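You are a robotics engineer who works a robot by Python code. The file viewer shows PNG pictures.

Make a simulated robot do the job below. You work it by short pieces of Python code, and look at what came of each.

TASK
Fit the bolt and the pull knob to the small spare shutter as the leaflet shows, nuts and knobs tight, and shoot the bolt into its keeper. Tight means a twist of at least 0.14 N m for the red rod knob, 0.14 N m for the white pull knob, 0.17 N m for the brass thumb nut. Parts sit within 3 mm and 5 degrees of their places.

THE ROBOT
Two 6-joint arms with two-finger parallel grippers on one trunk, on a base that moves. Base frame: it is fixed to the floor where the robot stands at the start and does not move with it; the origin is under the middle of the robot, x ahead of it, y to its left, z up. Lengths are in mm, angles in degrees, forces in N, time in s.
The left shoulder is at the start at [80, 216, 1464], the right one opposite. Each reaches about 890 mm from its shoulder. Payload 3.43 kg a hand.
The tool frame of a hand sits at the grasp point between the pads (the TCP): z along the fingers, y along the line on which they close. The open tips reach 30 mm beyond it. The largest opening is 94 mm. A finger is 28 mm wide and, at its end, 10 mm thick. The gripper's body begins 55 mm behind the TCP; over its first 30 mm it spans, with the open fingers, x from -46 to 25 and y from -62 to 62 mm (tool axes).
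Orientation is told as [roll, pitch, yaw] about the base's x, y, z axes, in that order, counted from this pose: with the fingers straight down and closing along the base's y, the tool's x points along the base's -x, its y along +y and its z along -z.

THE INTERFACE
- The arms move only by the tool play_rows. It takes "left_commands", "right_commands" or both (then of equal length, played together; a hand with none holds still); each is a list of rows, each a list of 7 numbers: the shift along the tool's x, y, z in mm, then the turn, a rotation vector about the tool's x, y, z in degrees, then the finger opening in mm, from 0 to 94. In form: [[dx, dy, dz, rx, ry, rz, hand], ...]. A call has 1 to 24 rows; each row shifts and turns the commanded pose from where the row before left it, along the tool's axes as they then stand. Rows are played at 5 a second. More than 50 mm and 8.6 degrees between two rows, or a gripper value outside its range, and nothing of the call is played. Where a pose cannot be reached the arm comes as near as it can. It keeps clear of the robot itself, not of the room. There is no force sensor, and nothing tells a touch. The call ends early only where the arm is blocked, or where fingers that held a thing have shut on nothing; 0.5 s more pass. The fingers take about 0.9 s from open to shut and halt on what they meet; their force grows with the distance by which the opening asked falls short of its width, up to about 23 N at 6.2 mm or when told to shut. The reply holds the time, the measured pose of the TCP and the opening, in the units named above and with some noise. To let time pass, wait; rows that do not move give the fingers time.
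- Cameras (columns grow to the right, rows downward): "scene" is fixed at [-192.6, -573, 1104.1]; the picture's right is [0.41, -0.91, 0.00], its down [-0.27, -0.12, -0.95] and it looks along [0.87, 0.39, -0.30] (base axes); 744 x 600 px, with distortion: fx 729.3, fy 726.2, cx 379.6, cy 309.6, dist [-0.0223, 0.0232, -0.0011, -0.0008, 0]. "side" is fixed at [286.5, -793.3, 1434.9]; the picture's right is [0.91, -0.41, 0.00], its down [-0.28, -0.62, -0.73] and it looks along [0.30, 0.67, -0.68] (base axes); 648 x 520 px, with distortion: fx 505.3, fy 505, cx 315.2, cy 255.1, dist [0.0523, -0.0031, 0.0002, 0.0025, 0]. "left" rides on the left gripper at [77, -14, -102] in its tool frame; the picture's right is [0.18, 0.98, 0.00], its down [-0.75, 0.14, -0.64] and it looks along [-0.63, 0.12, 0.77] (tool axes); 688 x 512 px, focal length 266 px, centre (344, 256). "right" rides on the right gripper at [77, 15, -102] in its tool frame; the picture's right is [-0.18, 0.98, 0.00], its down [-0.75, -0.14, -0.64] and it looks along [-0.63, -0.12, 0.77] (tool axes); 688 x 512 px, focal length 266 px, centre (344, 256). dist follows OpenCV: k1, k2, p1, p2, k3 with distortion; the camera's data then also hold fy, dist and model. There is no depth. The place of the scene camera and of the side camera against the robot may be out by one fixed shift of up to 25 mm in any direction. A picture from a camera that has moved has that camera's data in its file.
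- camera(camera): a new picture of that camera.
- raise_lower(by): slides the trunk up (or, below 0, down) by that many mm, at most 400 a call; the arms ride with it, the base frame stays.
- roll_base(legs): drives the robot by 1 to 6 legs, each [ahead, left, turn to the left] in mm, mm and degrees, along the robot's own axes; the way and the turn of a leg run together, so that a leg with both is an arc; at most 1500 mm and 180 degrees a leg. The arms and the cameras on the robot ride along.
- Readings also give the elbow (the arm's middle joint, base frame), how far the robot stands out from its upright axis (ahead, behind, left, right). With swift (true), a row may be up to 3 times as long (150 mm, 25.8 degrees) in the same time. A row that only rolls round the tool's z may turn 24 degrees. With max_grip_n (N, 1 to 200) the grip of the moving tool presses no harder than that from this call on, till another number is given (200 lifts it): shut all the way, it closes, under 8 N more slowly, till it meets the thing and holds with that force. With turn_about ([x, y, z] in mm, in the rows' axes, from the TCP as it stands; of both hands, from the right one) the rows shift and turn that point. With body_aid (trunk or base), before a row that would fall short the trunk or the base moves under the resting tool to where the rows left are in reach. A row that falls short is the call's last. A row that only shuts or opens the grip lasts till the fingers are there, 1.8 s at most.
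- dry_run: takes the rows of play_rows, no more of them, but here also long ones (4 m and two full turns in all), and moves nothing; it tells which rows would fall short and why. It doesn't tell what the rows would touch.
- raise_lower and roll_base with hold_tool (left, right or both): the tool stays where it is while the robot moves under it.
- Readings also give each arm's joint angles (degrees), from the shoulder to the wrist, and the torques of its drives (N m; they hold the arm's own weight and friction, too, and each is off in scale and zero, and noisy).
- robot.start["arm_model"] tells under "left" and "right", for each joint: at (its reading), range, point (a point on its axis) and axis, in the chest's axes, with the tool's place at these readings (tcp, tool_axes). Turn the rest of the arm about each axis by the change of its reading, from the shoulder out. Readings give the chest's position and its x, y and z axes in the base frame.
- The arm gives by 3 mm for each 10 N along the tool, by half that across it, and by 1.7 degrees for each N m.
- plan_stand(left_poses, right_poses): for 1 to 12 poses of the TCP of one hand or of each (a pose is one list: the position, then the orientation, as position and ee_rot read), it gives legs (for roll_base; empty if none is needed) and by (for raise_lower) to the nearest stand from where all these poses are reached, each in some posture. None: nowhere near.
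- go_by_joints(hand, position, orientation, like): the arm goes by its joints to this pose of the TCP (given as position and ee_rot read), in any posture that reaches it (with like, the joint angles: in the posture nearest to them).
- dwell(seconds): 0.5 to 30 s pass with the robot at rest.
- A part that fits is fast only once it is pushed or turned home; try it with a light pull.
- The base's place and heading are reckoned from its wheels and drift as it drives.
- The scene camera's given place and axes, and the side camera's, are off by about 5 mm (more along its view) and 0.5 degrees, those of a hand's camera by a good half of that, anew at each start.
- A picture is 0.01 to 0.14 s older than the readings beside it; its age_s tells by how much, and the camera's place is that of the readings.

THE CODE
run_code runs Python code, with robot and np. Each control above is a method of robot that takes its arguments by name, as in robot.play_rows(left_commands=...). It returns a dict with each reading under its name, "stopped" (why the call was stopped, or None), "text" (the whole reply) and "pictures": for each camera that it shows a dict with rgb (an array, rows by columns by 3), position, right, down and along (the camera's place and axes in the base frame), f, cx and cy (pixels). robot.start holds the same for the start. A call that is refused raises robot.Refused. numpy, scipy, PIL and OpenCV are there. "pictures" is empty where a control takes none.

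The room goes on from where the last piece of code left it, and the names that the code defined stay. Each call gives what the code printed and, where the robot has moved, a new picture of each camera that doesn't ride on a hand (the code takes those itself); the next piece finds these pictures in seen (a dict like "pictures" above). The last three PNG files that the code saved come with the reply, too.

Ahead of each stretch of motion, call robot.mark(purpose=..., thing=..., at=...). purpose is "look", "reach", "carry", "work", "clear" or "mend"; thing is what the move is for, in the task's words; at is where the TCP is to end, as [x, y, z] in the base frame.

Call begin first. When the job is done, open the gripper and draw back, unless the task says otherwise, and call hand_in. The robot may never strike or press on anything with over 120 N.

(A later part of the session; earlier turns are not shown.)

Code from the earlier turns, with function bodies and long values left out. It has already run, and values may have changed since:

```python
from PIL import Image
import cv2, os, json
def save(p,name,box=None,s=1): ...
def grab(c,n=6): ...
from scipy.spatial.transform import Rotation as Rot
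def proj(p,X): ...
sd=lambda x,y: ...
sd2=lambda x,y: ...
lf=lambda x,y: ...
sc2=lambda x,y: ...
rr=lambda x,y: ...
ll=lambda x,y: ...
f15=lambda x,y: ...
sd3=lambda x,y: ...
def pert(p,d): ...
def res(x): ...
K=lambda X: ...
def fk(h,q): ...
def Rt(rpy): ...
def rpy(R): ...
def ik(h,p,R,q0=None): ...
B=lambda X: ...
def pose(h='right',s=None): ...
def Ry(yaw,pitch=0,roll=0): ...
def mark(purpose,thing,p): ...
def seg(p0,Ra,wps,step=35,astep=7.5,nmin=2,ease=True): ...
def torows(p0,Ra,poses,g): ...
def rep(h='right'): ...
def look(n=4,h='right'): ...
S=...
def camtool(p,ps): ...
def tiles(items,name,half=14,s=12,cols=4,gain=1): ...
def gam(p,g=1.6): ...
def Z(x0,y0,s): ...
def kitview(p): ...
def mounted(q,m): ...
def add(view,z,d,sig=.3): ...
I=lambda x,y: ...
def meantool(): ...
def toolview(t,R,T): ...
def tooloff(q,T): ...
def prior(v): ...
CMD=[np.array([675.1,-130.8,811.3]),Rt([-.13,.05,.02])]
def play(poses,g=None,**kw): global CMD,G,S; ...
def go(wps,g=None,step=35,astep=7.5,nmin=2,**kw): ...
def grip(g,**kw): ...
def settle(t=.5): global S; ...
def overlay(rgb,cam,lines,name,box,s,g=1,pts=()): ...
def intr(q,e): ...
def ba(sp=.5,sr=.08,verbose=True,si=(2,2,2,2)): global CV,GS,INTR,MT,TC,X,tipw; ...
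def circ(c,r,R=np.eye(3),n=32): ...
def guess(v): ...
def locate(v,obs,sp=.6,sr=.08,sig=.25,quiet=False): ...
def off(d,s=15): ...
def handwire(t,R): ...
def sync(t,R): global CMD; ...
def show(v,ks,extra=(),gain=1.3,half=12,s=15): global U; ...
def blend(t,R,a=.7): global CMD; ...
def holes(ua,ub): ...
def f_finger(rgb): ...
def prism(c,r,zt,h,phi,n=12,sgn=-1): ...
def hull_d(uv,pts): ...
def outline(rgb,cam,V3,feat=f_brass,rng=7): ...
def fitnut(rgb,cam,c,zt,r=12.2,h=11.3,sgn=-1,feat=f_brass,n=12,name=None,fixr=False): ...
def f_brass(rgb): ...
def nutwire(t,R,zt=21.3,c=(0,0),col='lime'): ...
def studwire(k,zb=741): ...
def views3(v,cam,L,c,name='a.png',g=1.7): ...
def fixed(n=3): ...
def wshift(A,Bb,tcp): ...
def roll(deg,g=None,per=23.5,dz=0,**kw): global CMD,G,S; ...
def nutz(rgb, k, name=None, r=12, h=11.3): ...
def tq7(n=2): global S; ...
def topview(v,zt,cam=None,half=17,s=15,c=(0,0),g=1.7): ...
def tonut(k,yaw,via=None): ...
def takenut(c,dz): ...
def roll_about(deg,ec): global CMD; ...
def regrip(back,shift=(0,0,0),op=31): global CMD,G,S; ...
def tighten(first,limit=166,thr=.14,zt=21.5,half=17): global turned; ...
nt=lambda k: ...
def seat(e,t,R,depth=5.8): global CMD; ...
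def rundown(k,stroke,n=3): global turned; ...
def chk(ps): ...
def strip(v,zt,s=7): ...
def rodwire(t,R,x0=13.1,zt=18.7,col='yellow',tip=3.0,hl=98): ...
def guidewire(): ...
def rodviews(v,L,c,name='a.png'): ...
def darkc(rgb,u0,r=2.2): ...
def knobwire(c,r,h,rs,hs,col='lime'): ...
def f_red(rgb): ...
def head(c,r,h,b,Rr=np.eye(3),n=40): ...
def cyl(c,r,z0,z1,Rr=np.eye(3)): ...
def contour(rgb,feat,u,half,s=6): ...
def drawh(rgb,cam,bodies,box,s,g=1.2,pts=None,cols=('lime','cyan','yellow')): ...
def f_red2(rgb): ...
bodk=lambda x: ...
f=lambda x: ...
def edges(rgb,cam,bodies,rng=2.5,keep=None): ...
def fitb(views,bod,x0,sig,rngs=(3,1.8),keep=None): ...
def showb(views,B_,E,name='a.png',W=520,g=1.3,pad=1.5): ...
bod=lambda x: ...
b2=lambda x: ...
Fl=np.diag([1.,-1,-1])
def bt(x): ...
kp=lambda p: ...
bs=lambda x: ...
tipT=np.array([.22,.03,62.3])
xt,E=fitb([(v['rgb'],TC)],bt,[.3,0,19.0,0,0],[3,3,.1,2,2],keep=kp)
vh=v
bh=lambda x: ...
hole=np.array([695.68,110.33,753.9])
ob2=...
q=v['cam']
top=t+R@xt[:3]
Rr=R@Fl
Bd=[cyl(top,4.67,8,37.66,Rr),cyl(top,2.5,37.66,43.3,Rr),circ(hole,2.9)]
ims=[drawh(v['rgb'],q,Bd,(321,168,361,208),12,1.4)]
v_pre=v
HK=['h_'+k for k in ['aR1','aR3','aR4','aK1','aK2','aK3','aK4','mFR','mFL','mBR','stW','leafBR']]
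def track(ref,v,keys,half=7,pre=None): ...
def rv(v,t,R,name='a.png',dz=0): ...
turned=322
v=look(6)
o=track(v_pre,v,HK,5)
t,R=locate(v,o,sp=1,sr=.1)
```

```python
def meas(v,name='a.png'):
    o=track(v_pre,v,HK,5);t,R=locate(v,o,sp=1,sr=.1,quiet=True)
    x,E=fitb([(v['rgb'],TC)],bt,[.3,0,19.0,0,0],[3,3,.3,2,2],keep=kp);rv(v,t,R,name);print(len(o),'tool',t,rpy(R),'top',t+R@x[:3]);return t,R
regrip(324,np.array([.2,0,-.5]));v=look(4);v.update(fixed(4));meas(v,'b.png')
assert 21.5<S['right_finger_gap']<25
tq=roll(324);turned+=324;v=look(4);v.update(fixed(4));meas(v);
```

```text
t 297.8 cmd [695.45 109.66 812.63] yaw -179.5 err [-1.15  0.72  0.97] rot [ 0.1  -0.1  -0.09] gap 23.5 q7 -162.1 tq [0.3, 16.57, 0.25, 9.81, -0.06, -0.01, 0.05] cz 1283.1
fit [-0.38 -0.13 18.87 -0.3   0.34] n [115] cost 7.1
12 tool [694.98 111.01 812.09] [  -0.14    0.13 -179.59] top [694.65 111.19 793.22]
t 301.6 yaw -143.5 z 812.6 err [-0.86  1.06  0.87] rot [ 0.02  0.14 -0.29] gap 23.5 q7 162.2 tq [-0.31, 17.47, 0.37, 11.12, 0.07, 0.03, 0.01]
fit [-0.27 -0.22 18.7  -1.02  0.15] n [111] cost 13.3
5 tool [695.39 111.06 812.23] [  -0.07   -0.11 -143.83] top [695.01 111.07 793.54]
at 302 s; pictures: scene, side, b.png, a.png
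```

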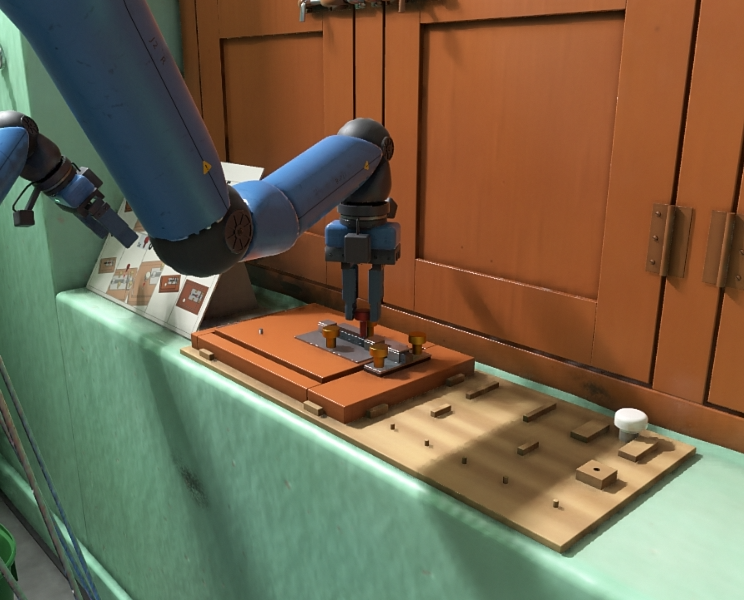

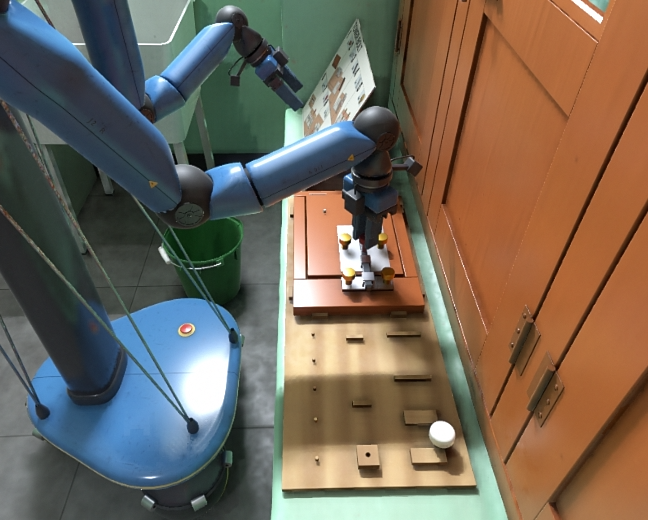

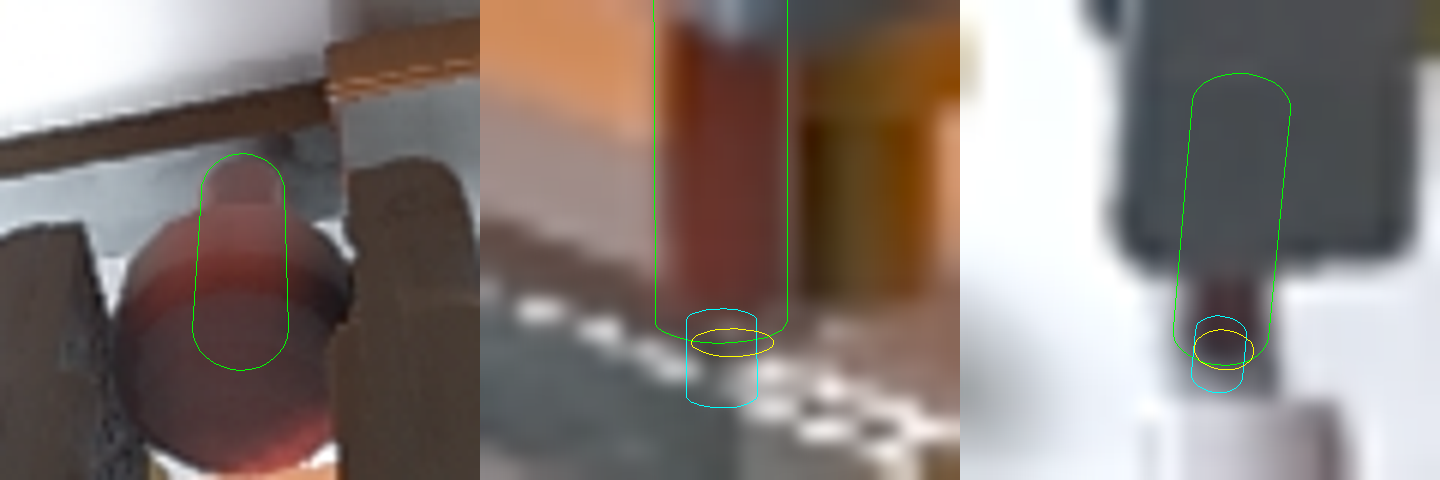

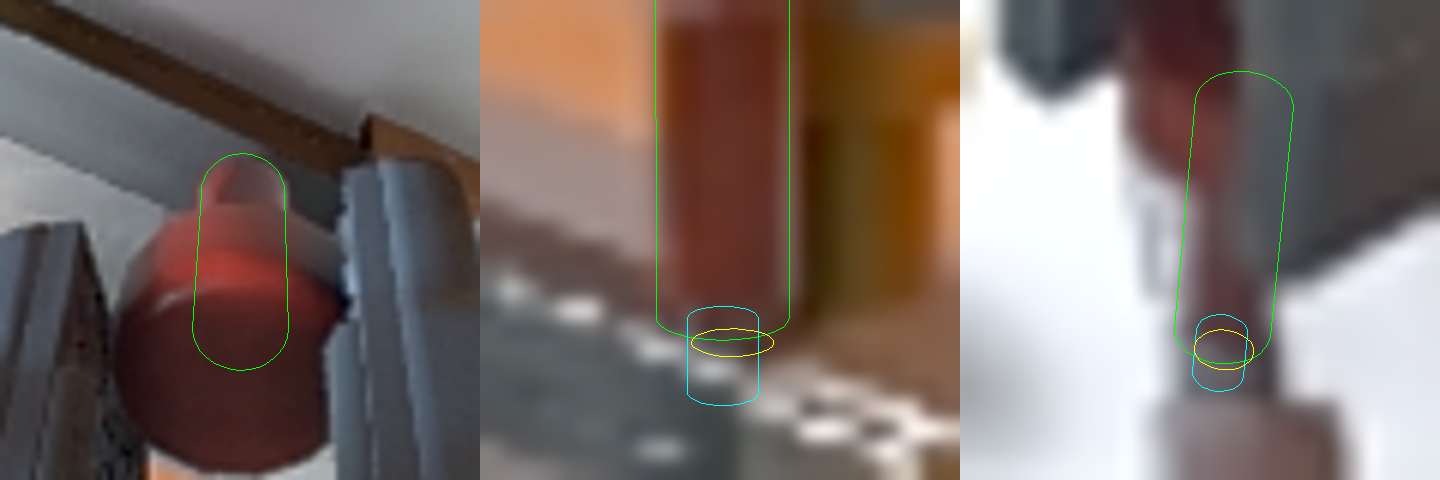

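```python
regrip(324,np.array([.1,-.35,-.7]));v=look(4);v.update(fixed(4));meas(v,'b.png')
assert 21.5<S['right_finger_gap']<25
tq=roll(324);turned+=324;v=look(4);v.update(fixed(4));meas(v);print(turned)
```

```text
t 306.4 cmd [695.55 109.31 811.93] yaw -179.5 err [-1.4   0.14  2.67] rot [-0.1  -0.    0.11] gap 23.5 q7 -162.1 tq [0.24, 16.78, 0.26, 9.78, -0.02, 0.03, 0.03] cz 1283.1
fit [ 0.42  0.12 19.07 -0.1   0.09] n [113] cost 5.7
12 tool [695.34 110.56 812.6 ] [   0.11   -0.03 -179.53] top [695.75 110.4  793.53]
t 309.6 yaw -143.5 z 811.9 err [0.25 1.37 0.47] rot [ 0.02  0.14 -0.09] gap 23.5 q7 162.1 tq [0.33, 18.05, 0.32, 10.48, -0.18, 0.09, -0.02]
fit [ 0.73  0.21 18.81 -0.39 -0.39] n [110] cost 8.9
6 tool [695.67 111.12 811.97] [  -0.14   -0.12 -143.65] top [696.33 111.39 793.16]
970
at 310 s; pictures: scene, side, b.png, a.png
```

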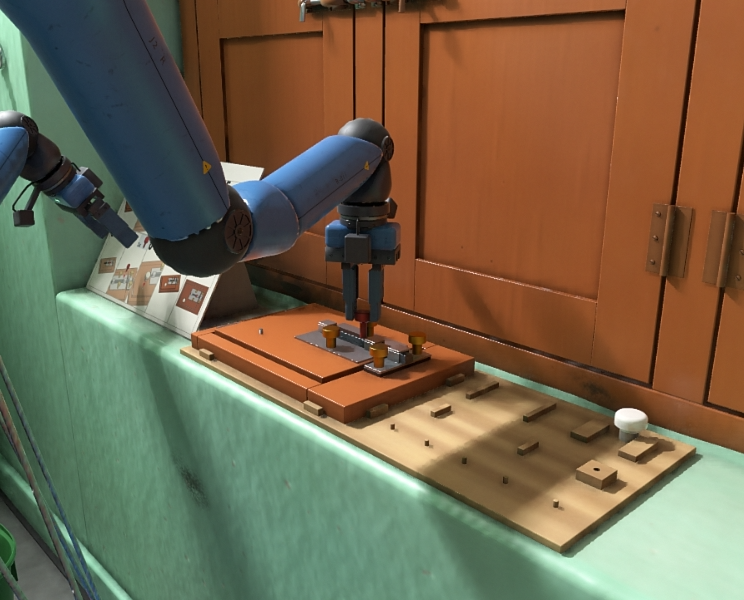

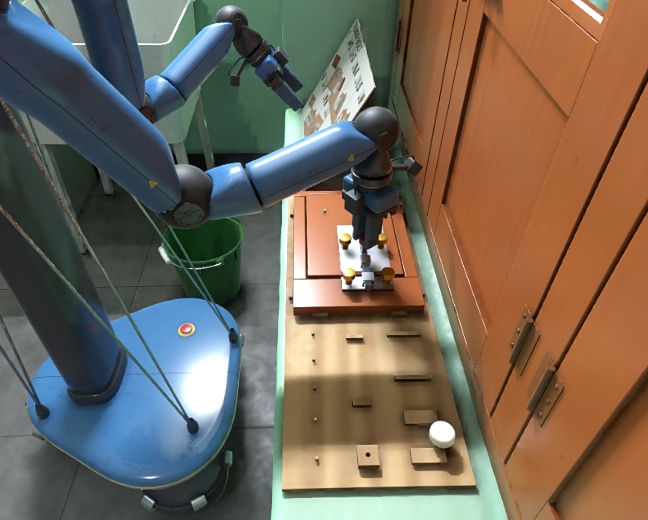

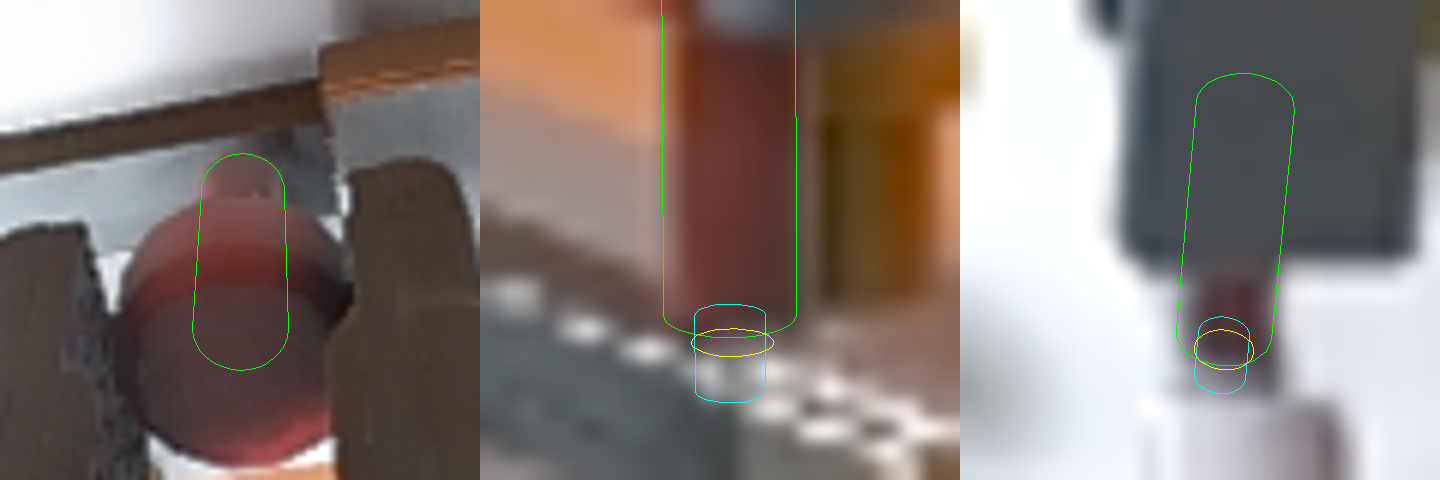

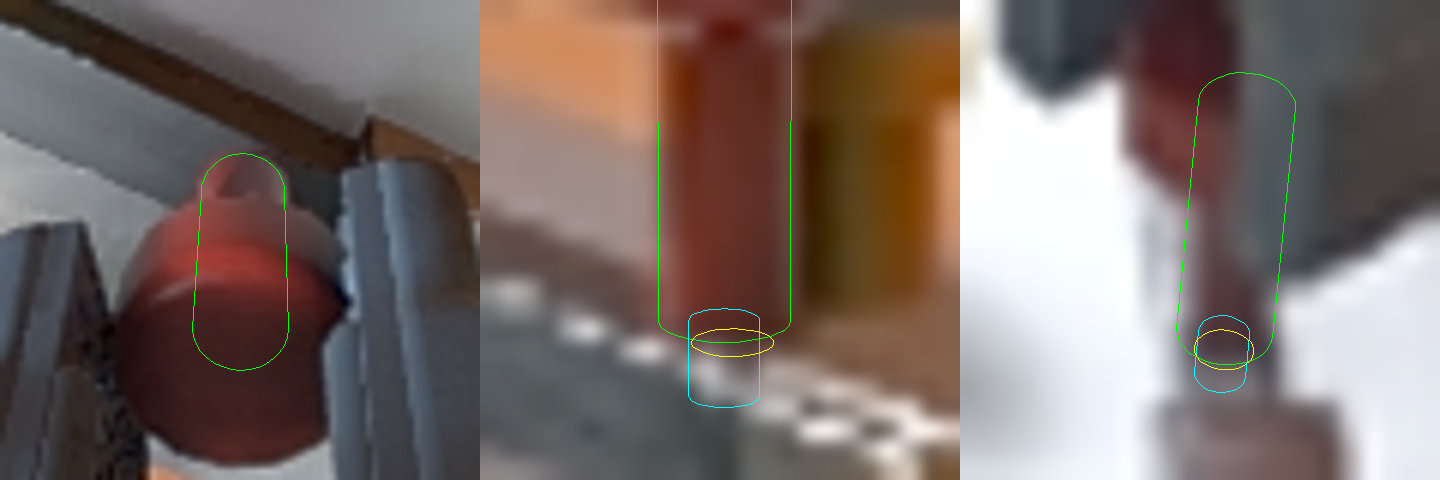

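```python
regrip(324,np.array([.1,-.2,-.7]));v=look(4);v.update(fixed(4));meas(v,'b.png')
assert 21.5<S['right_finger_gap']<25
tq=roll(324);turned+=324;v=look(4);v.update(fixed(4));meas(v);print(turned)
```

```text
t 314.4 cmd [695.65 109.11 811.23] yaw -179.5 err [-0.96  1.11  1.47] rot [ 0.   -0.   -0.19] gap 22.8 q7 -162.0 tq [-0.18, 16.68, 0.31, 9.14, 0.1, 0.12, 0.05] cz 1283.1
fit [ 1.84  0.24 19.16 -0.2   0.15] n [122] cost 9.4
12 tool [694.59 110.65 812.65] [   0.05    0.06 -179.61] top [696.45 110.41 793.5 ]
t 317.8 yaw -143.5 z 811.2 err [-0.93  0.79  0.97] rot [ 0.22  0.04 -0.29] gap 22.8 q7 162.2 tq [0.31, 17.93, 0.34, 10.14, -0.15, 0.01, 0.06]
fit [ 1.93  0.25 19.13 -0.65  0.07] n [118] cost 10.7
6 tool [695.04 110.57 812.02] [  -0.15    0.09 -143.84] top [696.74 111.57 792.89]
1294
at 318 s; pictures: scene, side, b.png, a.png
```

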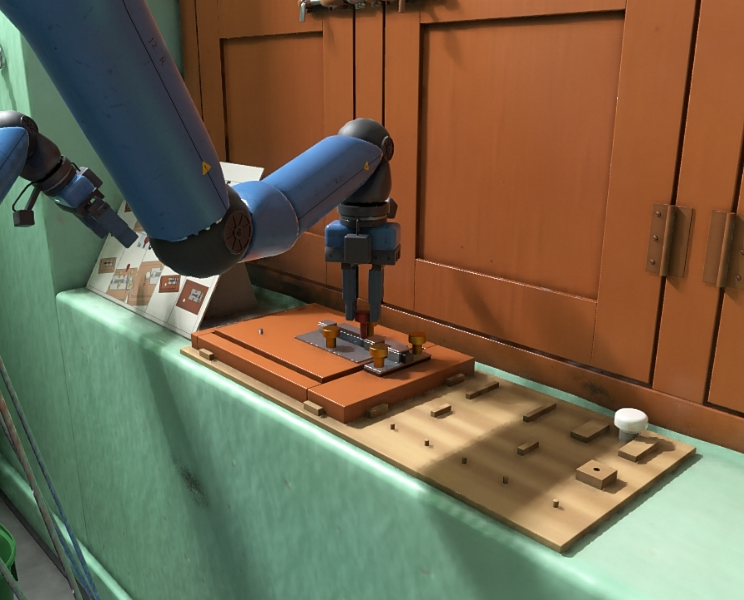

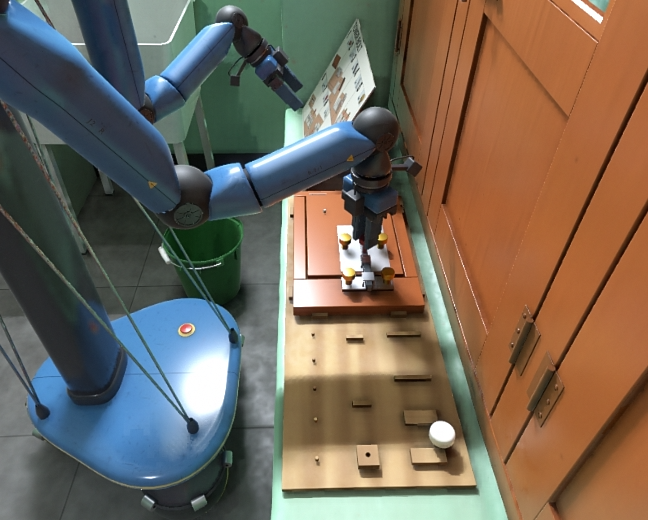

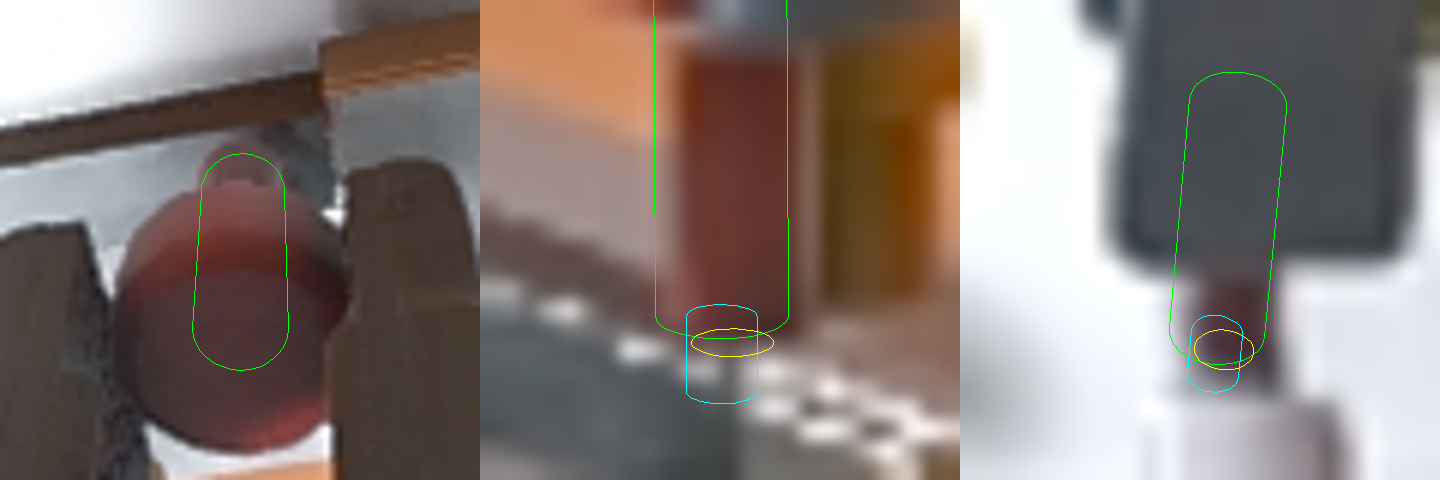

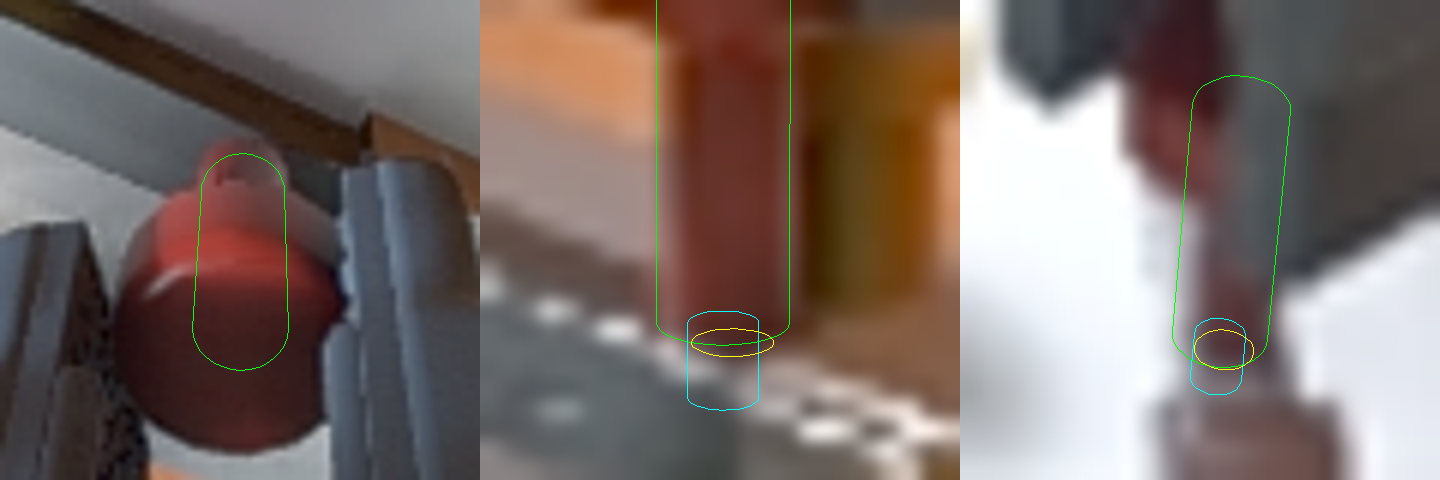

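```python
regrip(324,np.array([1.0,.1,-.4]));v=look(4);v.update(fixed(4));meas(v,'b.png')
assert 21.5<S['right_finger_gap']<25
hits=tighten(185,zt=19)
v=look(4);v.update(fixed(4));save(gam(v,1.3),'c.png',s=1.3)
```

```text
t 323.0 cmd [696.65 109.21 810.83] yaw -179.5 err [1.21 2.23 1.77] rot [ 0.   -0.1  -0.19] gap 22.8 q7 -161.9 tq [0.26, 15.69, 0.33, 8.15, -0.05, 0.32, 0.0] cz 1283.2
fit [-0.14  0.28 19.2  -0.55  1.94] n [123] cost 13.4
12 tool [696.75 111.89 812.02] [   0.03    0.16 -179.65] top [696.67 111.59 792.82]
t 325.1 yaw -4.5 z 810.8 err [-0.12  1.78  2.57] rot [-0.02 -0.2  -0.19] gap 22.6 q7 23.1 tq [1.27, 15.71, 0.22, 8.1, -0.37, 0.18, 0.21]
t 325.7 yaw -24.5 z 810.8 err [-0.22  1.52  2.87] rot [ 0.14 -0.17 -0.09] gap 22.6 q7 42.9 tq [1.77, 15.8, 0.23, 8.38, -0.39, 0.21, 0.2]
turned 1499 hits 2
at 326 s; pictures: scene, side, b.png, a.png, c.png
```

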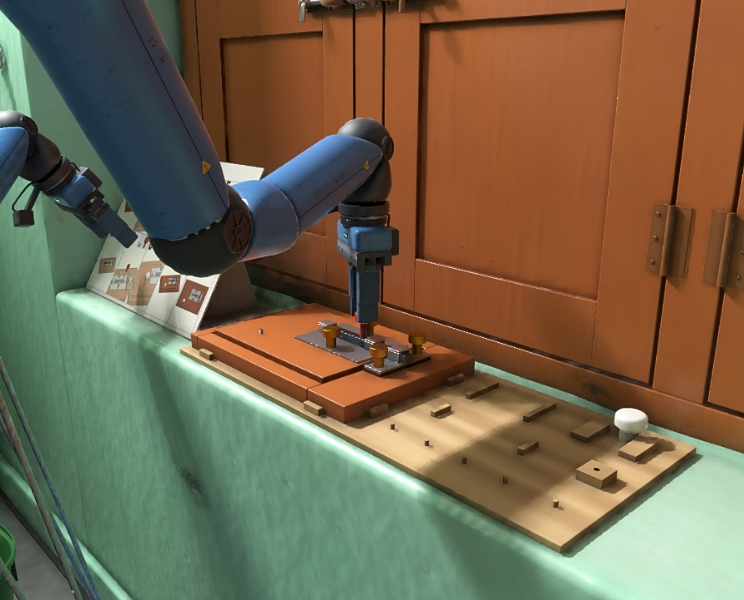

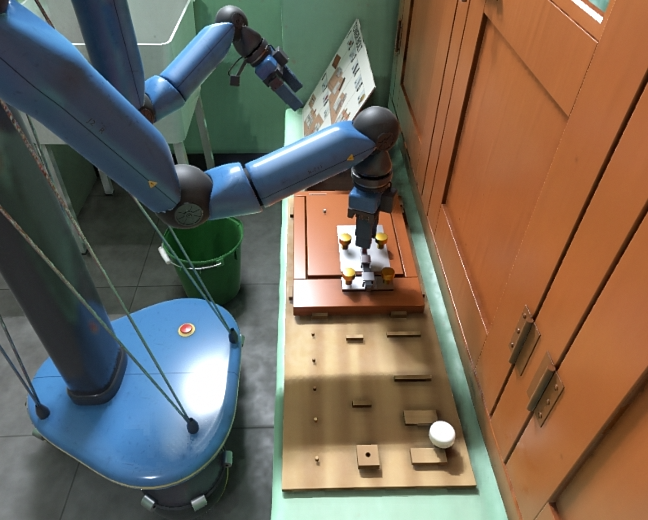

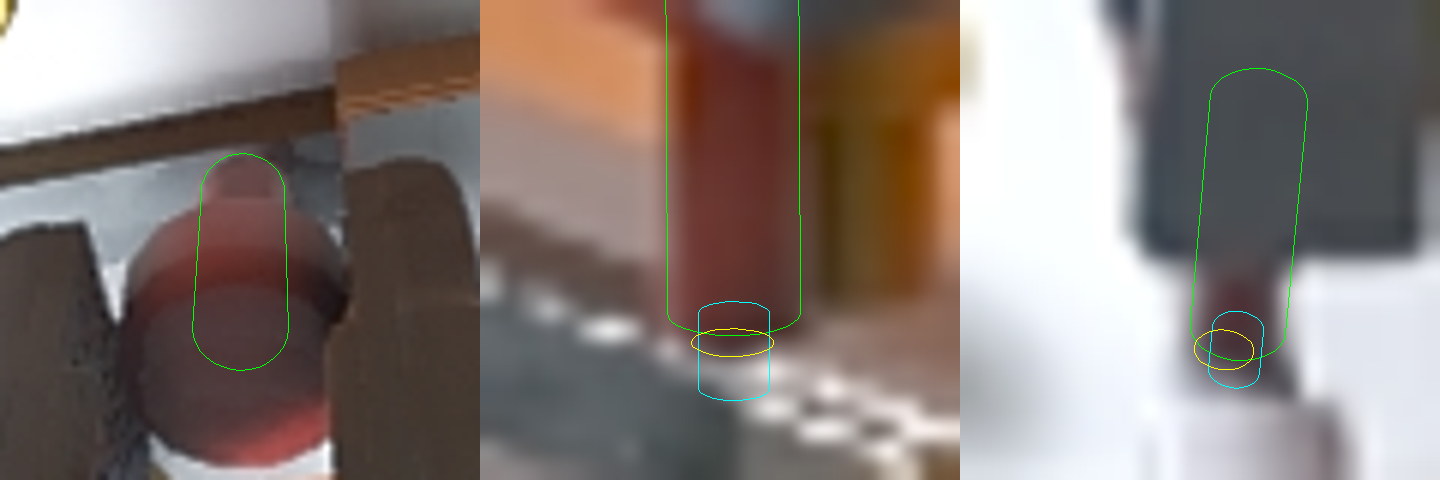

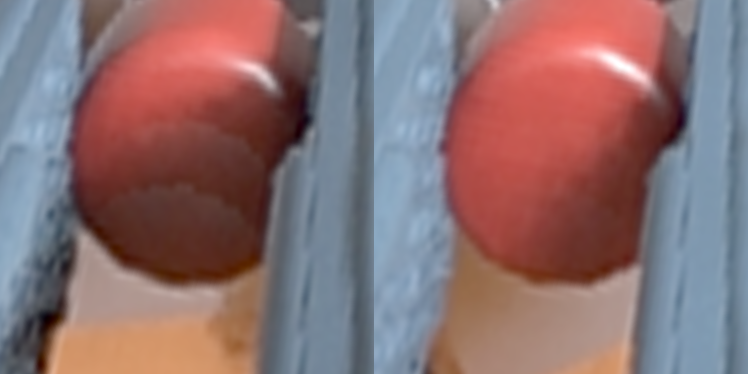

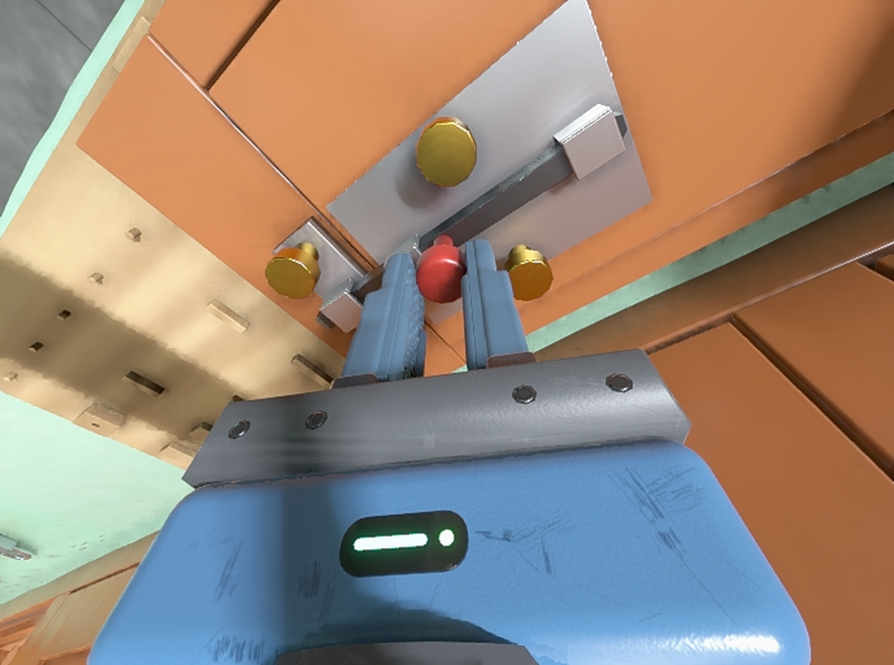

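```python
show(v,['aL1','aL2','aL3','aL4','h_mFR','h_mFL','h_mBL','shFR','leafFR','h_aK1','h_aK4','h_aK2'],gain=1.1)
p=grab('side',10);ps=grab('scene',10)
```

```text
at 326 s; pictures: t.png
```

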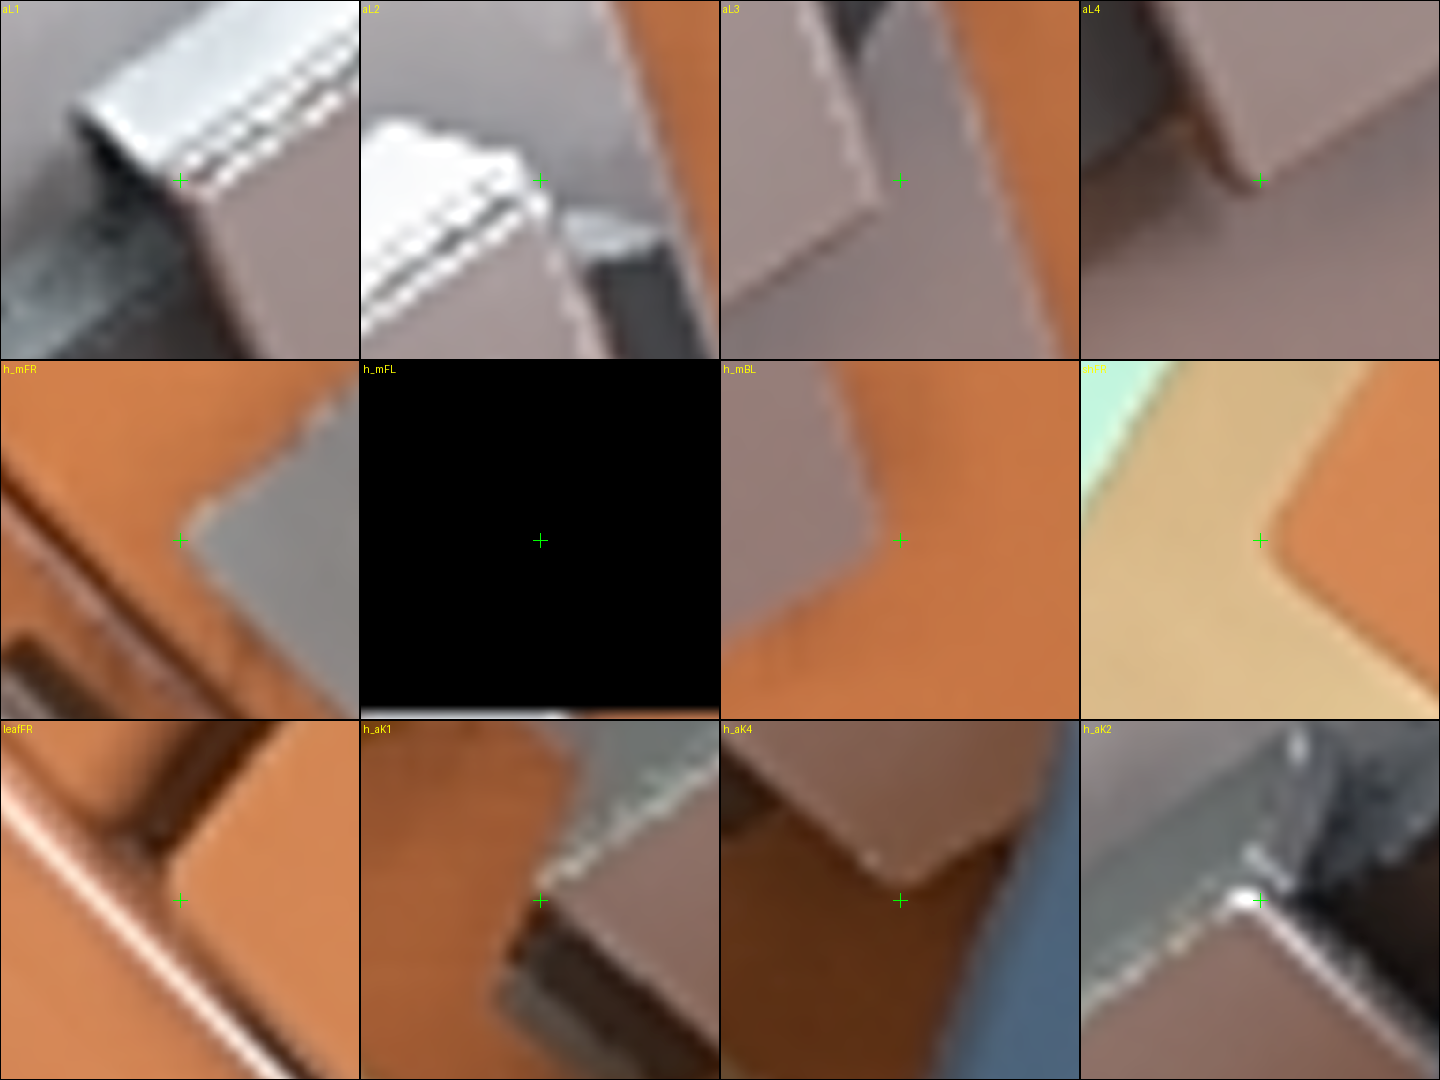

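```python
t,R=locate(v,off({'aL1':(-2,22),'aL2':(2,8),'aL3':(-16,28),'aL4':(-10,12),'h_mFR':(0,0),'h_mBL':(-12,14),'shFR':(3,10),'leafFR':(-25,-8),'h_aK1':(-5,-6),'h_aK4':(-3,-5),'h_aK2':(-8,-8)}),sig=.4,sp=1)
x,E=fitb([(v['rgb'],TC)],bt,[.3,0,19.2,0,0],[3,3,.3,2,2],keep=kp);Rr=Rot.from_rotvec(np.radians([x[3],x[4],0])).as_matrix()
print('knob top',t+R@x[:3],'foot',t+R@(x[:3]+Rr@[0,0,37.66]))
Image.fromarray(np.vstack([topview(w,753.9,w['cam'],half=110,s=6,c=(696,110),g=1.2)[480:840] for w in(vh,v)])).save('b.png')
vw=[(ps['rgb'],CV['scene']),(p['rgb'],CV['side'])]
bw=lambda x:[head(x[:3],x[3],x[4],x[7]),cyl(x[:3],x[5],8,x[6])]
xw,E=fitb(vw,bw,[774.2,-257.9,739,18,15,10.5,30.9,3.5],[3,3,3,1,2,1,.5,1],rngs=(3,2,1.5));showb(vw,bw(xw),E,'a.png',W=600,g=1)
```

```text
tool [696.57 110.97 812.83] [  0.17  -0.15 -24.45] minus cmd [-0.08  1.77  2.  ] d [-0.25  0.44  0.07 -0.06 -0.02  0.12] res [-0.37 -0.68 -0.7   0.44  0.44 -0.98  0.11 -0.08 -0.22  0.15  0.14 -0.2  -0.28 -0.89  1.63  0.67  0.    0.39 -0.18  0.32  0.2   0.6 ]
fit [ 1.93  0.29 19.36 -0.04 -0.18] n [125] cost 12.3
knob top [695.   112.06 793.47] foot [695.26 112.1  755.81]
fit [ 774.28 -258.45  740.14   18.08   15.63   11.03   31.21    3.37] n [136, 95] cost 19.9
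at 326 s; pictures: b.png, a.png
```

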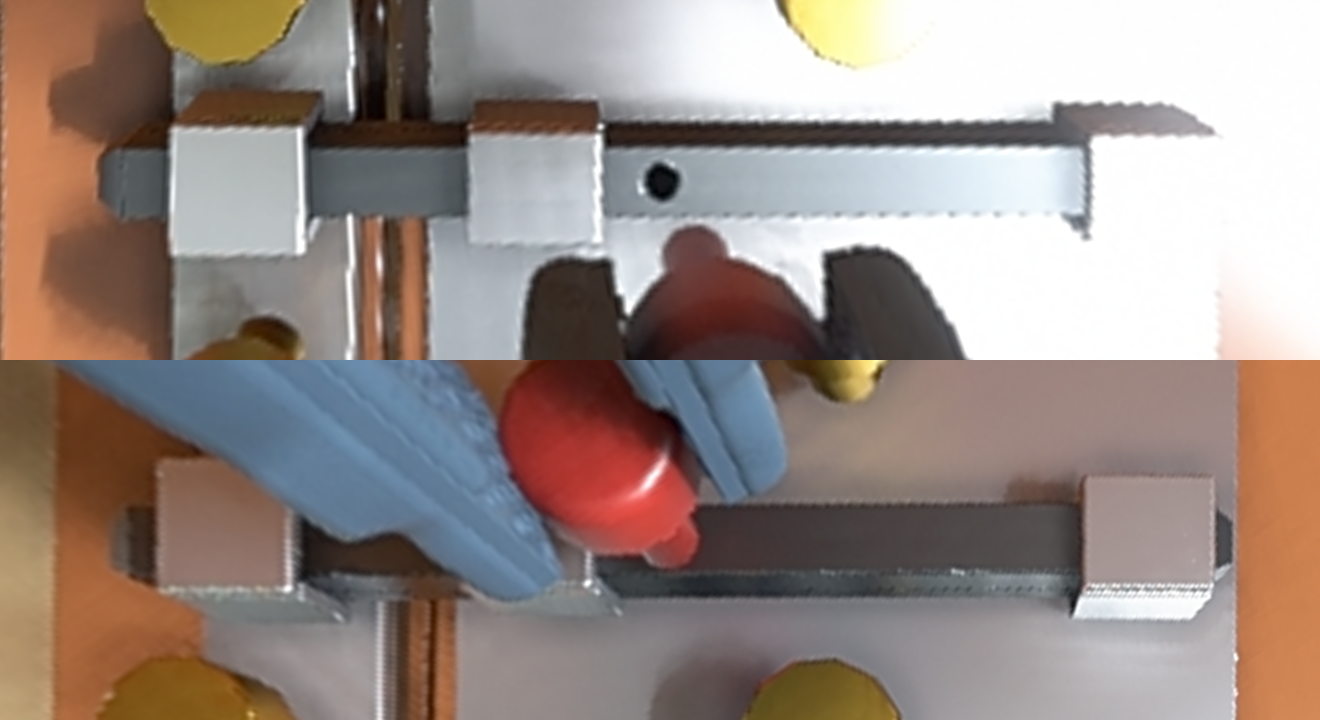

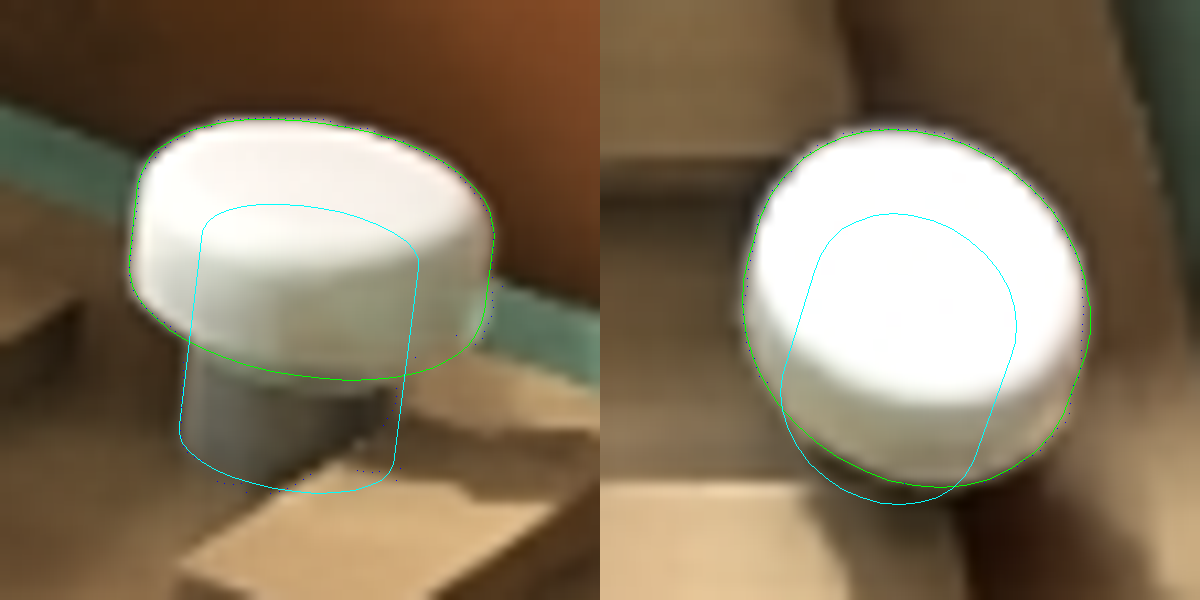

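```python
pl=grab('left',12);save(pl,'a.png',s=2)
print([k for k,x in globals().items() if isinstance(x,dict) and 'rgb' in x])
```

```text
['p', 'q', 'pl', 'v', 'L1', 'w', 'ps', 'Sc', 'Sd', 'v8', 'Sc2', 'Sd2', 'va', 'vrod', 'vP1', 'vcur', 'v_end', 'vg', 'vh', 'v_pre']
at 326 s; pictures: a.png
```

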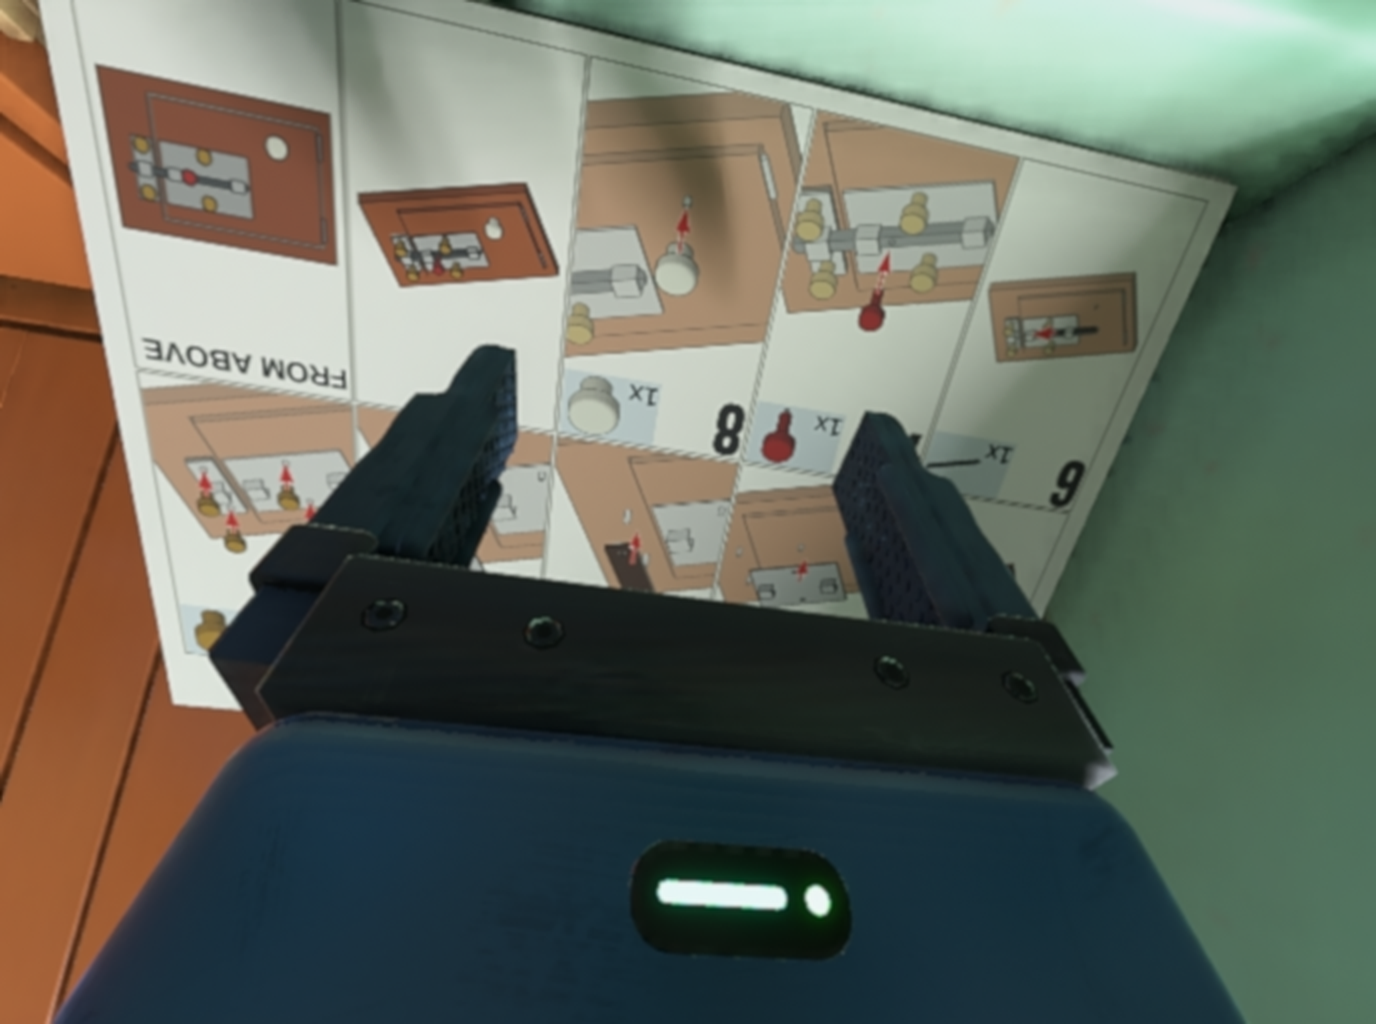

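```python
src=np.array([(96,65),(124,227),(337,266),(330,114)],np.float32)/2-.5
dst=np.array([X[k][:2] for k in('shFR','shBR','shBL','shFL')],np.float32)
Hm=cv2.getPerspectiveTransform(dst,src);s_=5
us=np.arange(800,550,-1/s_);vs_=np.arange(-15,300,1/s_);vv,uu=np.meshgrid(vs_,us)
uv=cv2.perspectiveTransform(np.dstack([uu,vv]).astype(np.float32),Hm);im=cv2.remap(pl['rgb'],uv[...,0],uv[...,1],cv2.INTER_CUBIC);Image.fromarray(im).save('a.png')
a=im.astype(float)
def cen(F,c,r,thr):
    c=np.array(c,float)
    for i in range(8):
        W=np.clip(F-thr,0,None)*(np.hypot(uu-c[0],vv-c[1])<r);c=np.array([(W*uu).sum(),(W*vv).sum()])/W.sum()
    return c
N=[cen(a[...,1]-a[...,2],X[k][:2],16,32) for k in('stK1','stK2','stP1','stP2')];Wk=cen(a[...,1],X['stW'][:2],26,110)
A=np.linalg.lstsq(np.c_[np.array(N+[Wk]),np.ones(5)],np.array([X[k][:2] for k in('stK1','stK2','stP1','stP2','stW')]),rcond=None)[0]
print(N,Wk)
for thr in(30,50,70): rc=cen(a[...,0]-a[...,1],(696,110),18,thr);print(rc,np.r_[rc,1]@A)
```

```text
[array([659.46,  41.02]), array([731.96,  41.14]), array([659.18, 139.  ]), array([731.88, 139.45])] [623.56 258.43]
[695.54 111.31] [695.92 111.11]
[695.53 111.3 ] [695.91 111.11]
[695.51 111.31] [695.89 111.11]
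at 326 s; pictures: a.png
```

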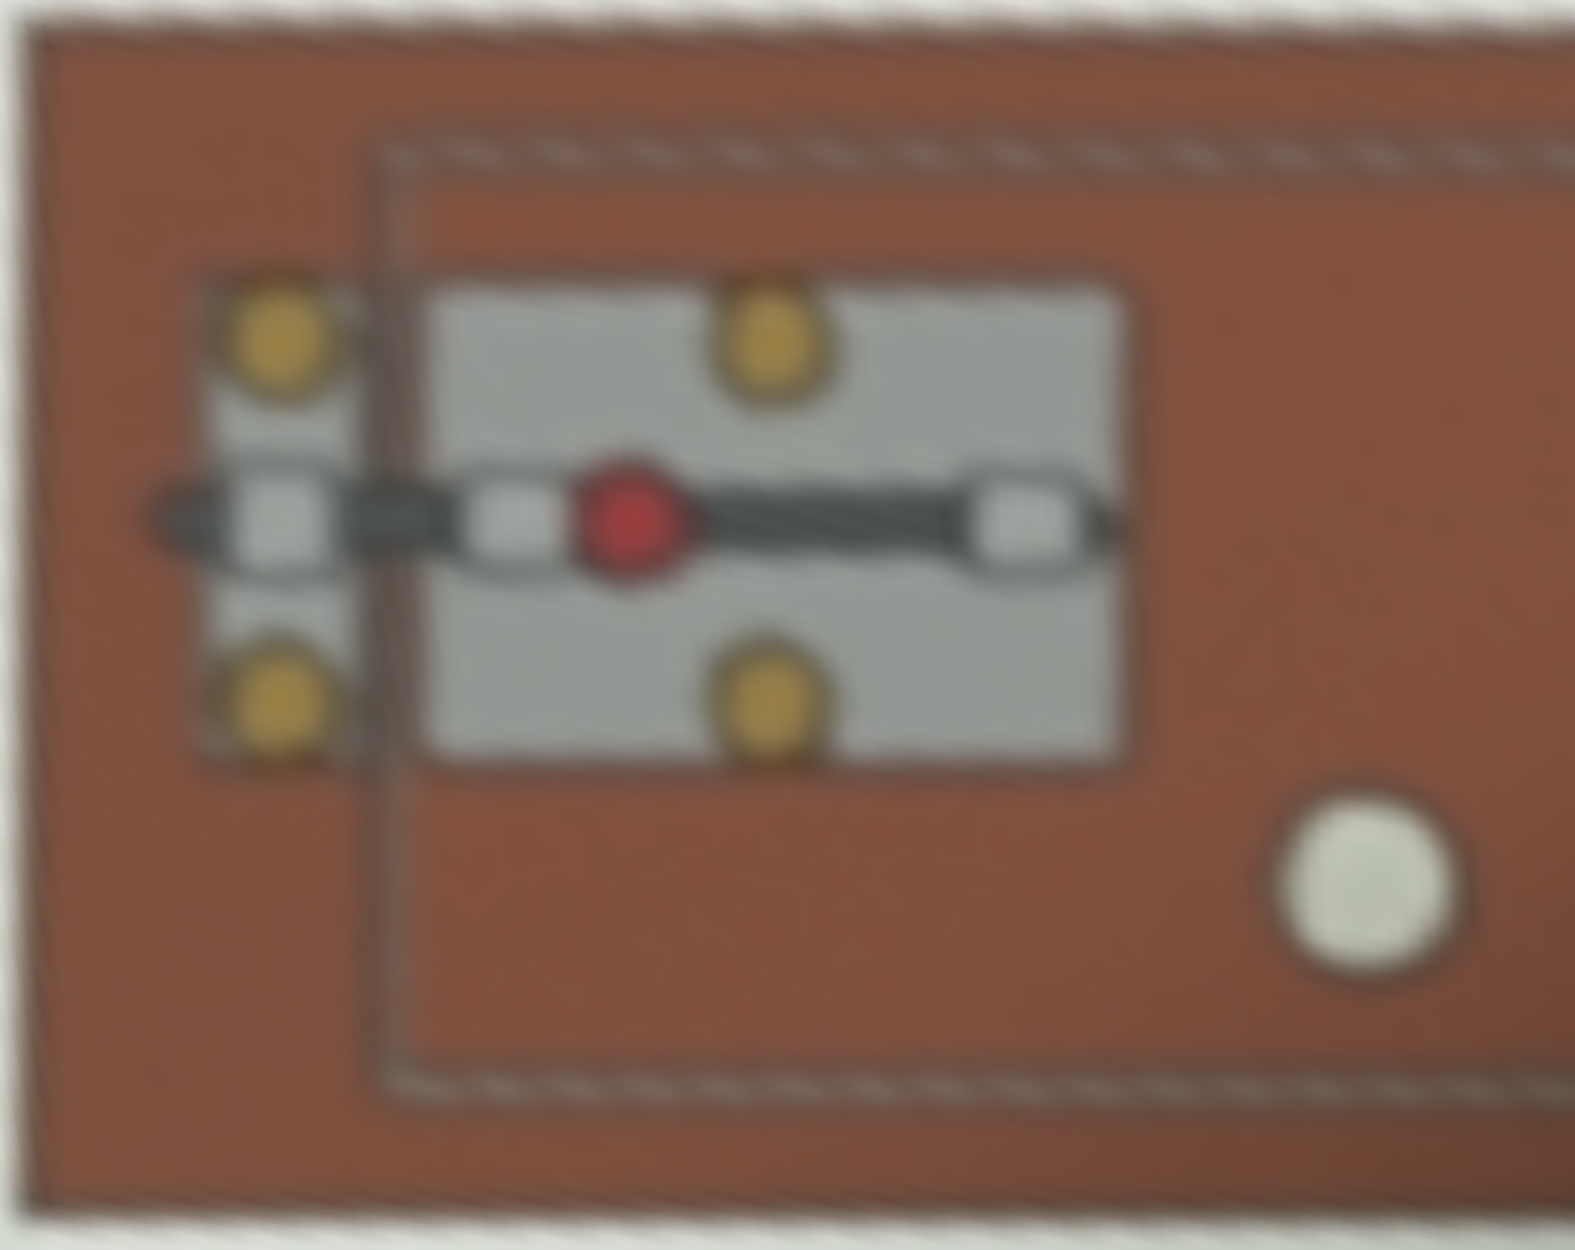

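```python
X['white']=xw[:3].copy()
L=[(circ(t+[0,0,h],50),'lime') for h in(70,110,150,200,250,300)]+[([t+[58,0,60],t+[58,0,330]],'red'),([t+[69,0,60],t+[69,0,330]],'yellow')]
overlay(p['rgb'],CV['side'],L,'a.png',(310,70,450,260),5,1.3)
w0=np.array([774.3,-258.5,770])
L=[(circ(w0+[0,0,h],50),'lime') for h in(70,110,150,200,250,300)]+[([[843,-400,z],[843,-100,z]],'yellow') for z in(760,850,950,1050)]
overlay(p['rgb'],CV['side'],L,'b.png',(380,180,648,520),3,1.3)
tgt=np.array([774.3,-258.5,774.])
wps=[(CMD[0]+[0,0,24],CMD[1],1.6),(np.array([700,75,840]),Ry(-21),1.2),(np.array([750,-205,806]),Ry(-2)),(np.array([772,-254,786]),Ry(0),1.8),(tgt,Ry(0),1.3)]
pp=seg(CMD[0],CMD[1],wps,42);chk(pp);print(len(pp),np.array([x[0] for x in pp]))
```

```text
q min [ -18.   23.   -0.   42.    0. -111.  -21.    0.] max [ 21.  43.   0.  88.   0. -85.  43.   0.]
14 [[ 696.65  109.21  820.49]
 [ 696.65  109.21  833.85]
 [ 698.66   87.85  839.4 ]
 [ 702.57   53.38  839.58]
 [ 707.64   14.65  837.39]
 [ 713.86  -28.05  833.59]
 [ 721.07  -72.51  828.48]
 [ 729.08 -116.53  822.38]
 [ 737.74 -157.88  815.59]
 [ 746.89 -194.35  808.41]
 [ 758.7  -227.16  799.55]
 [ 771.19 -252.44  787.77]
 [ 773.91 -257.74  778.27]
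 [ 774.3  -258.5   774.  ]]
at 326 s; pictures: a.png, b.png
```

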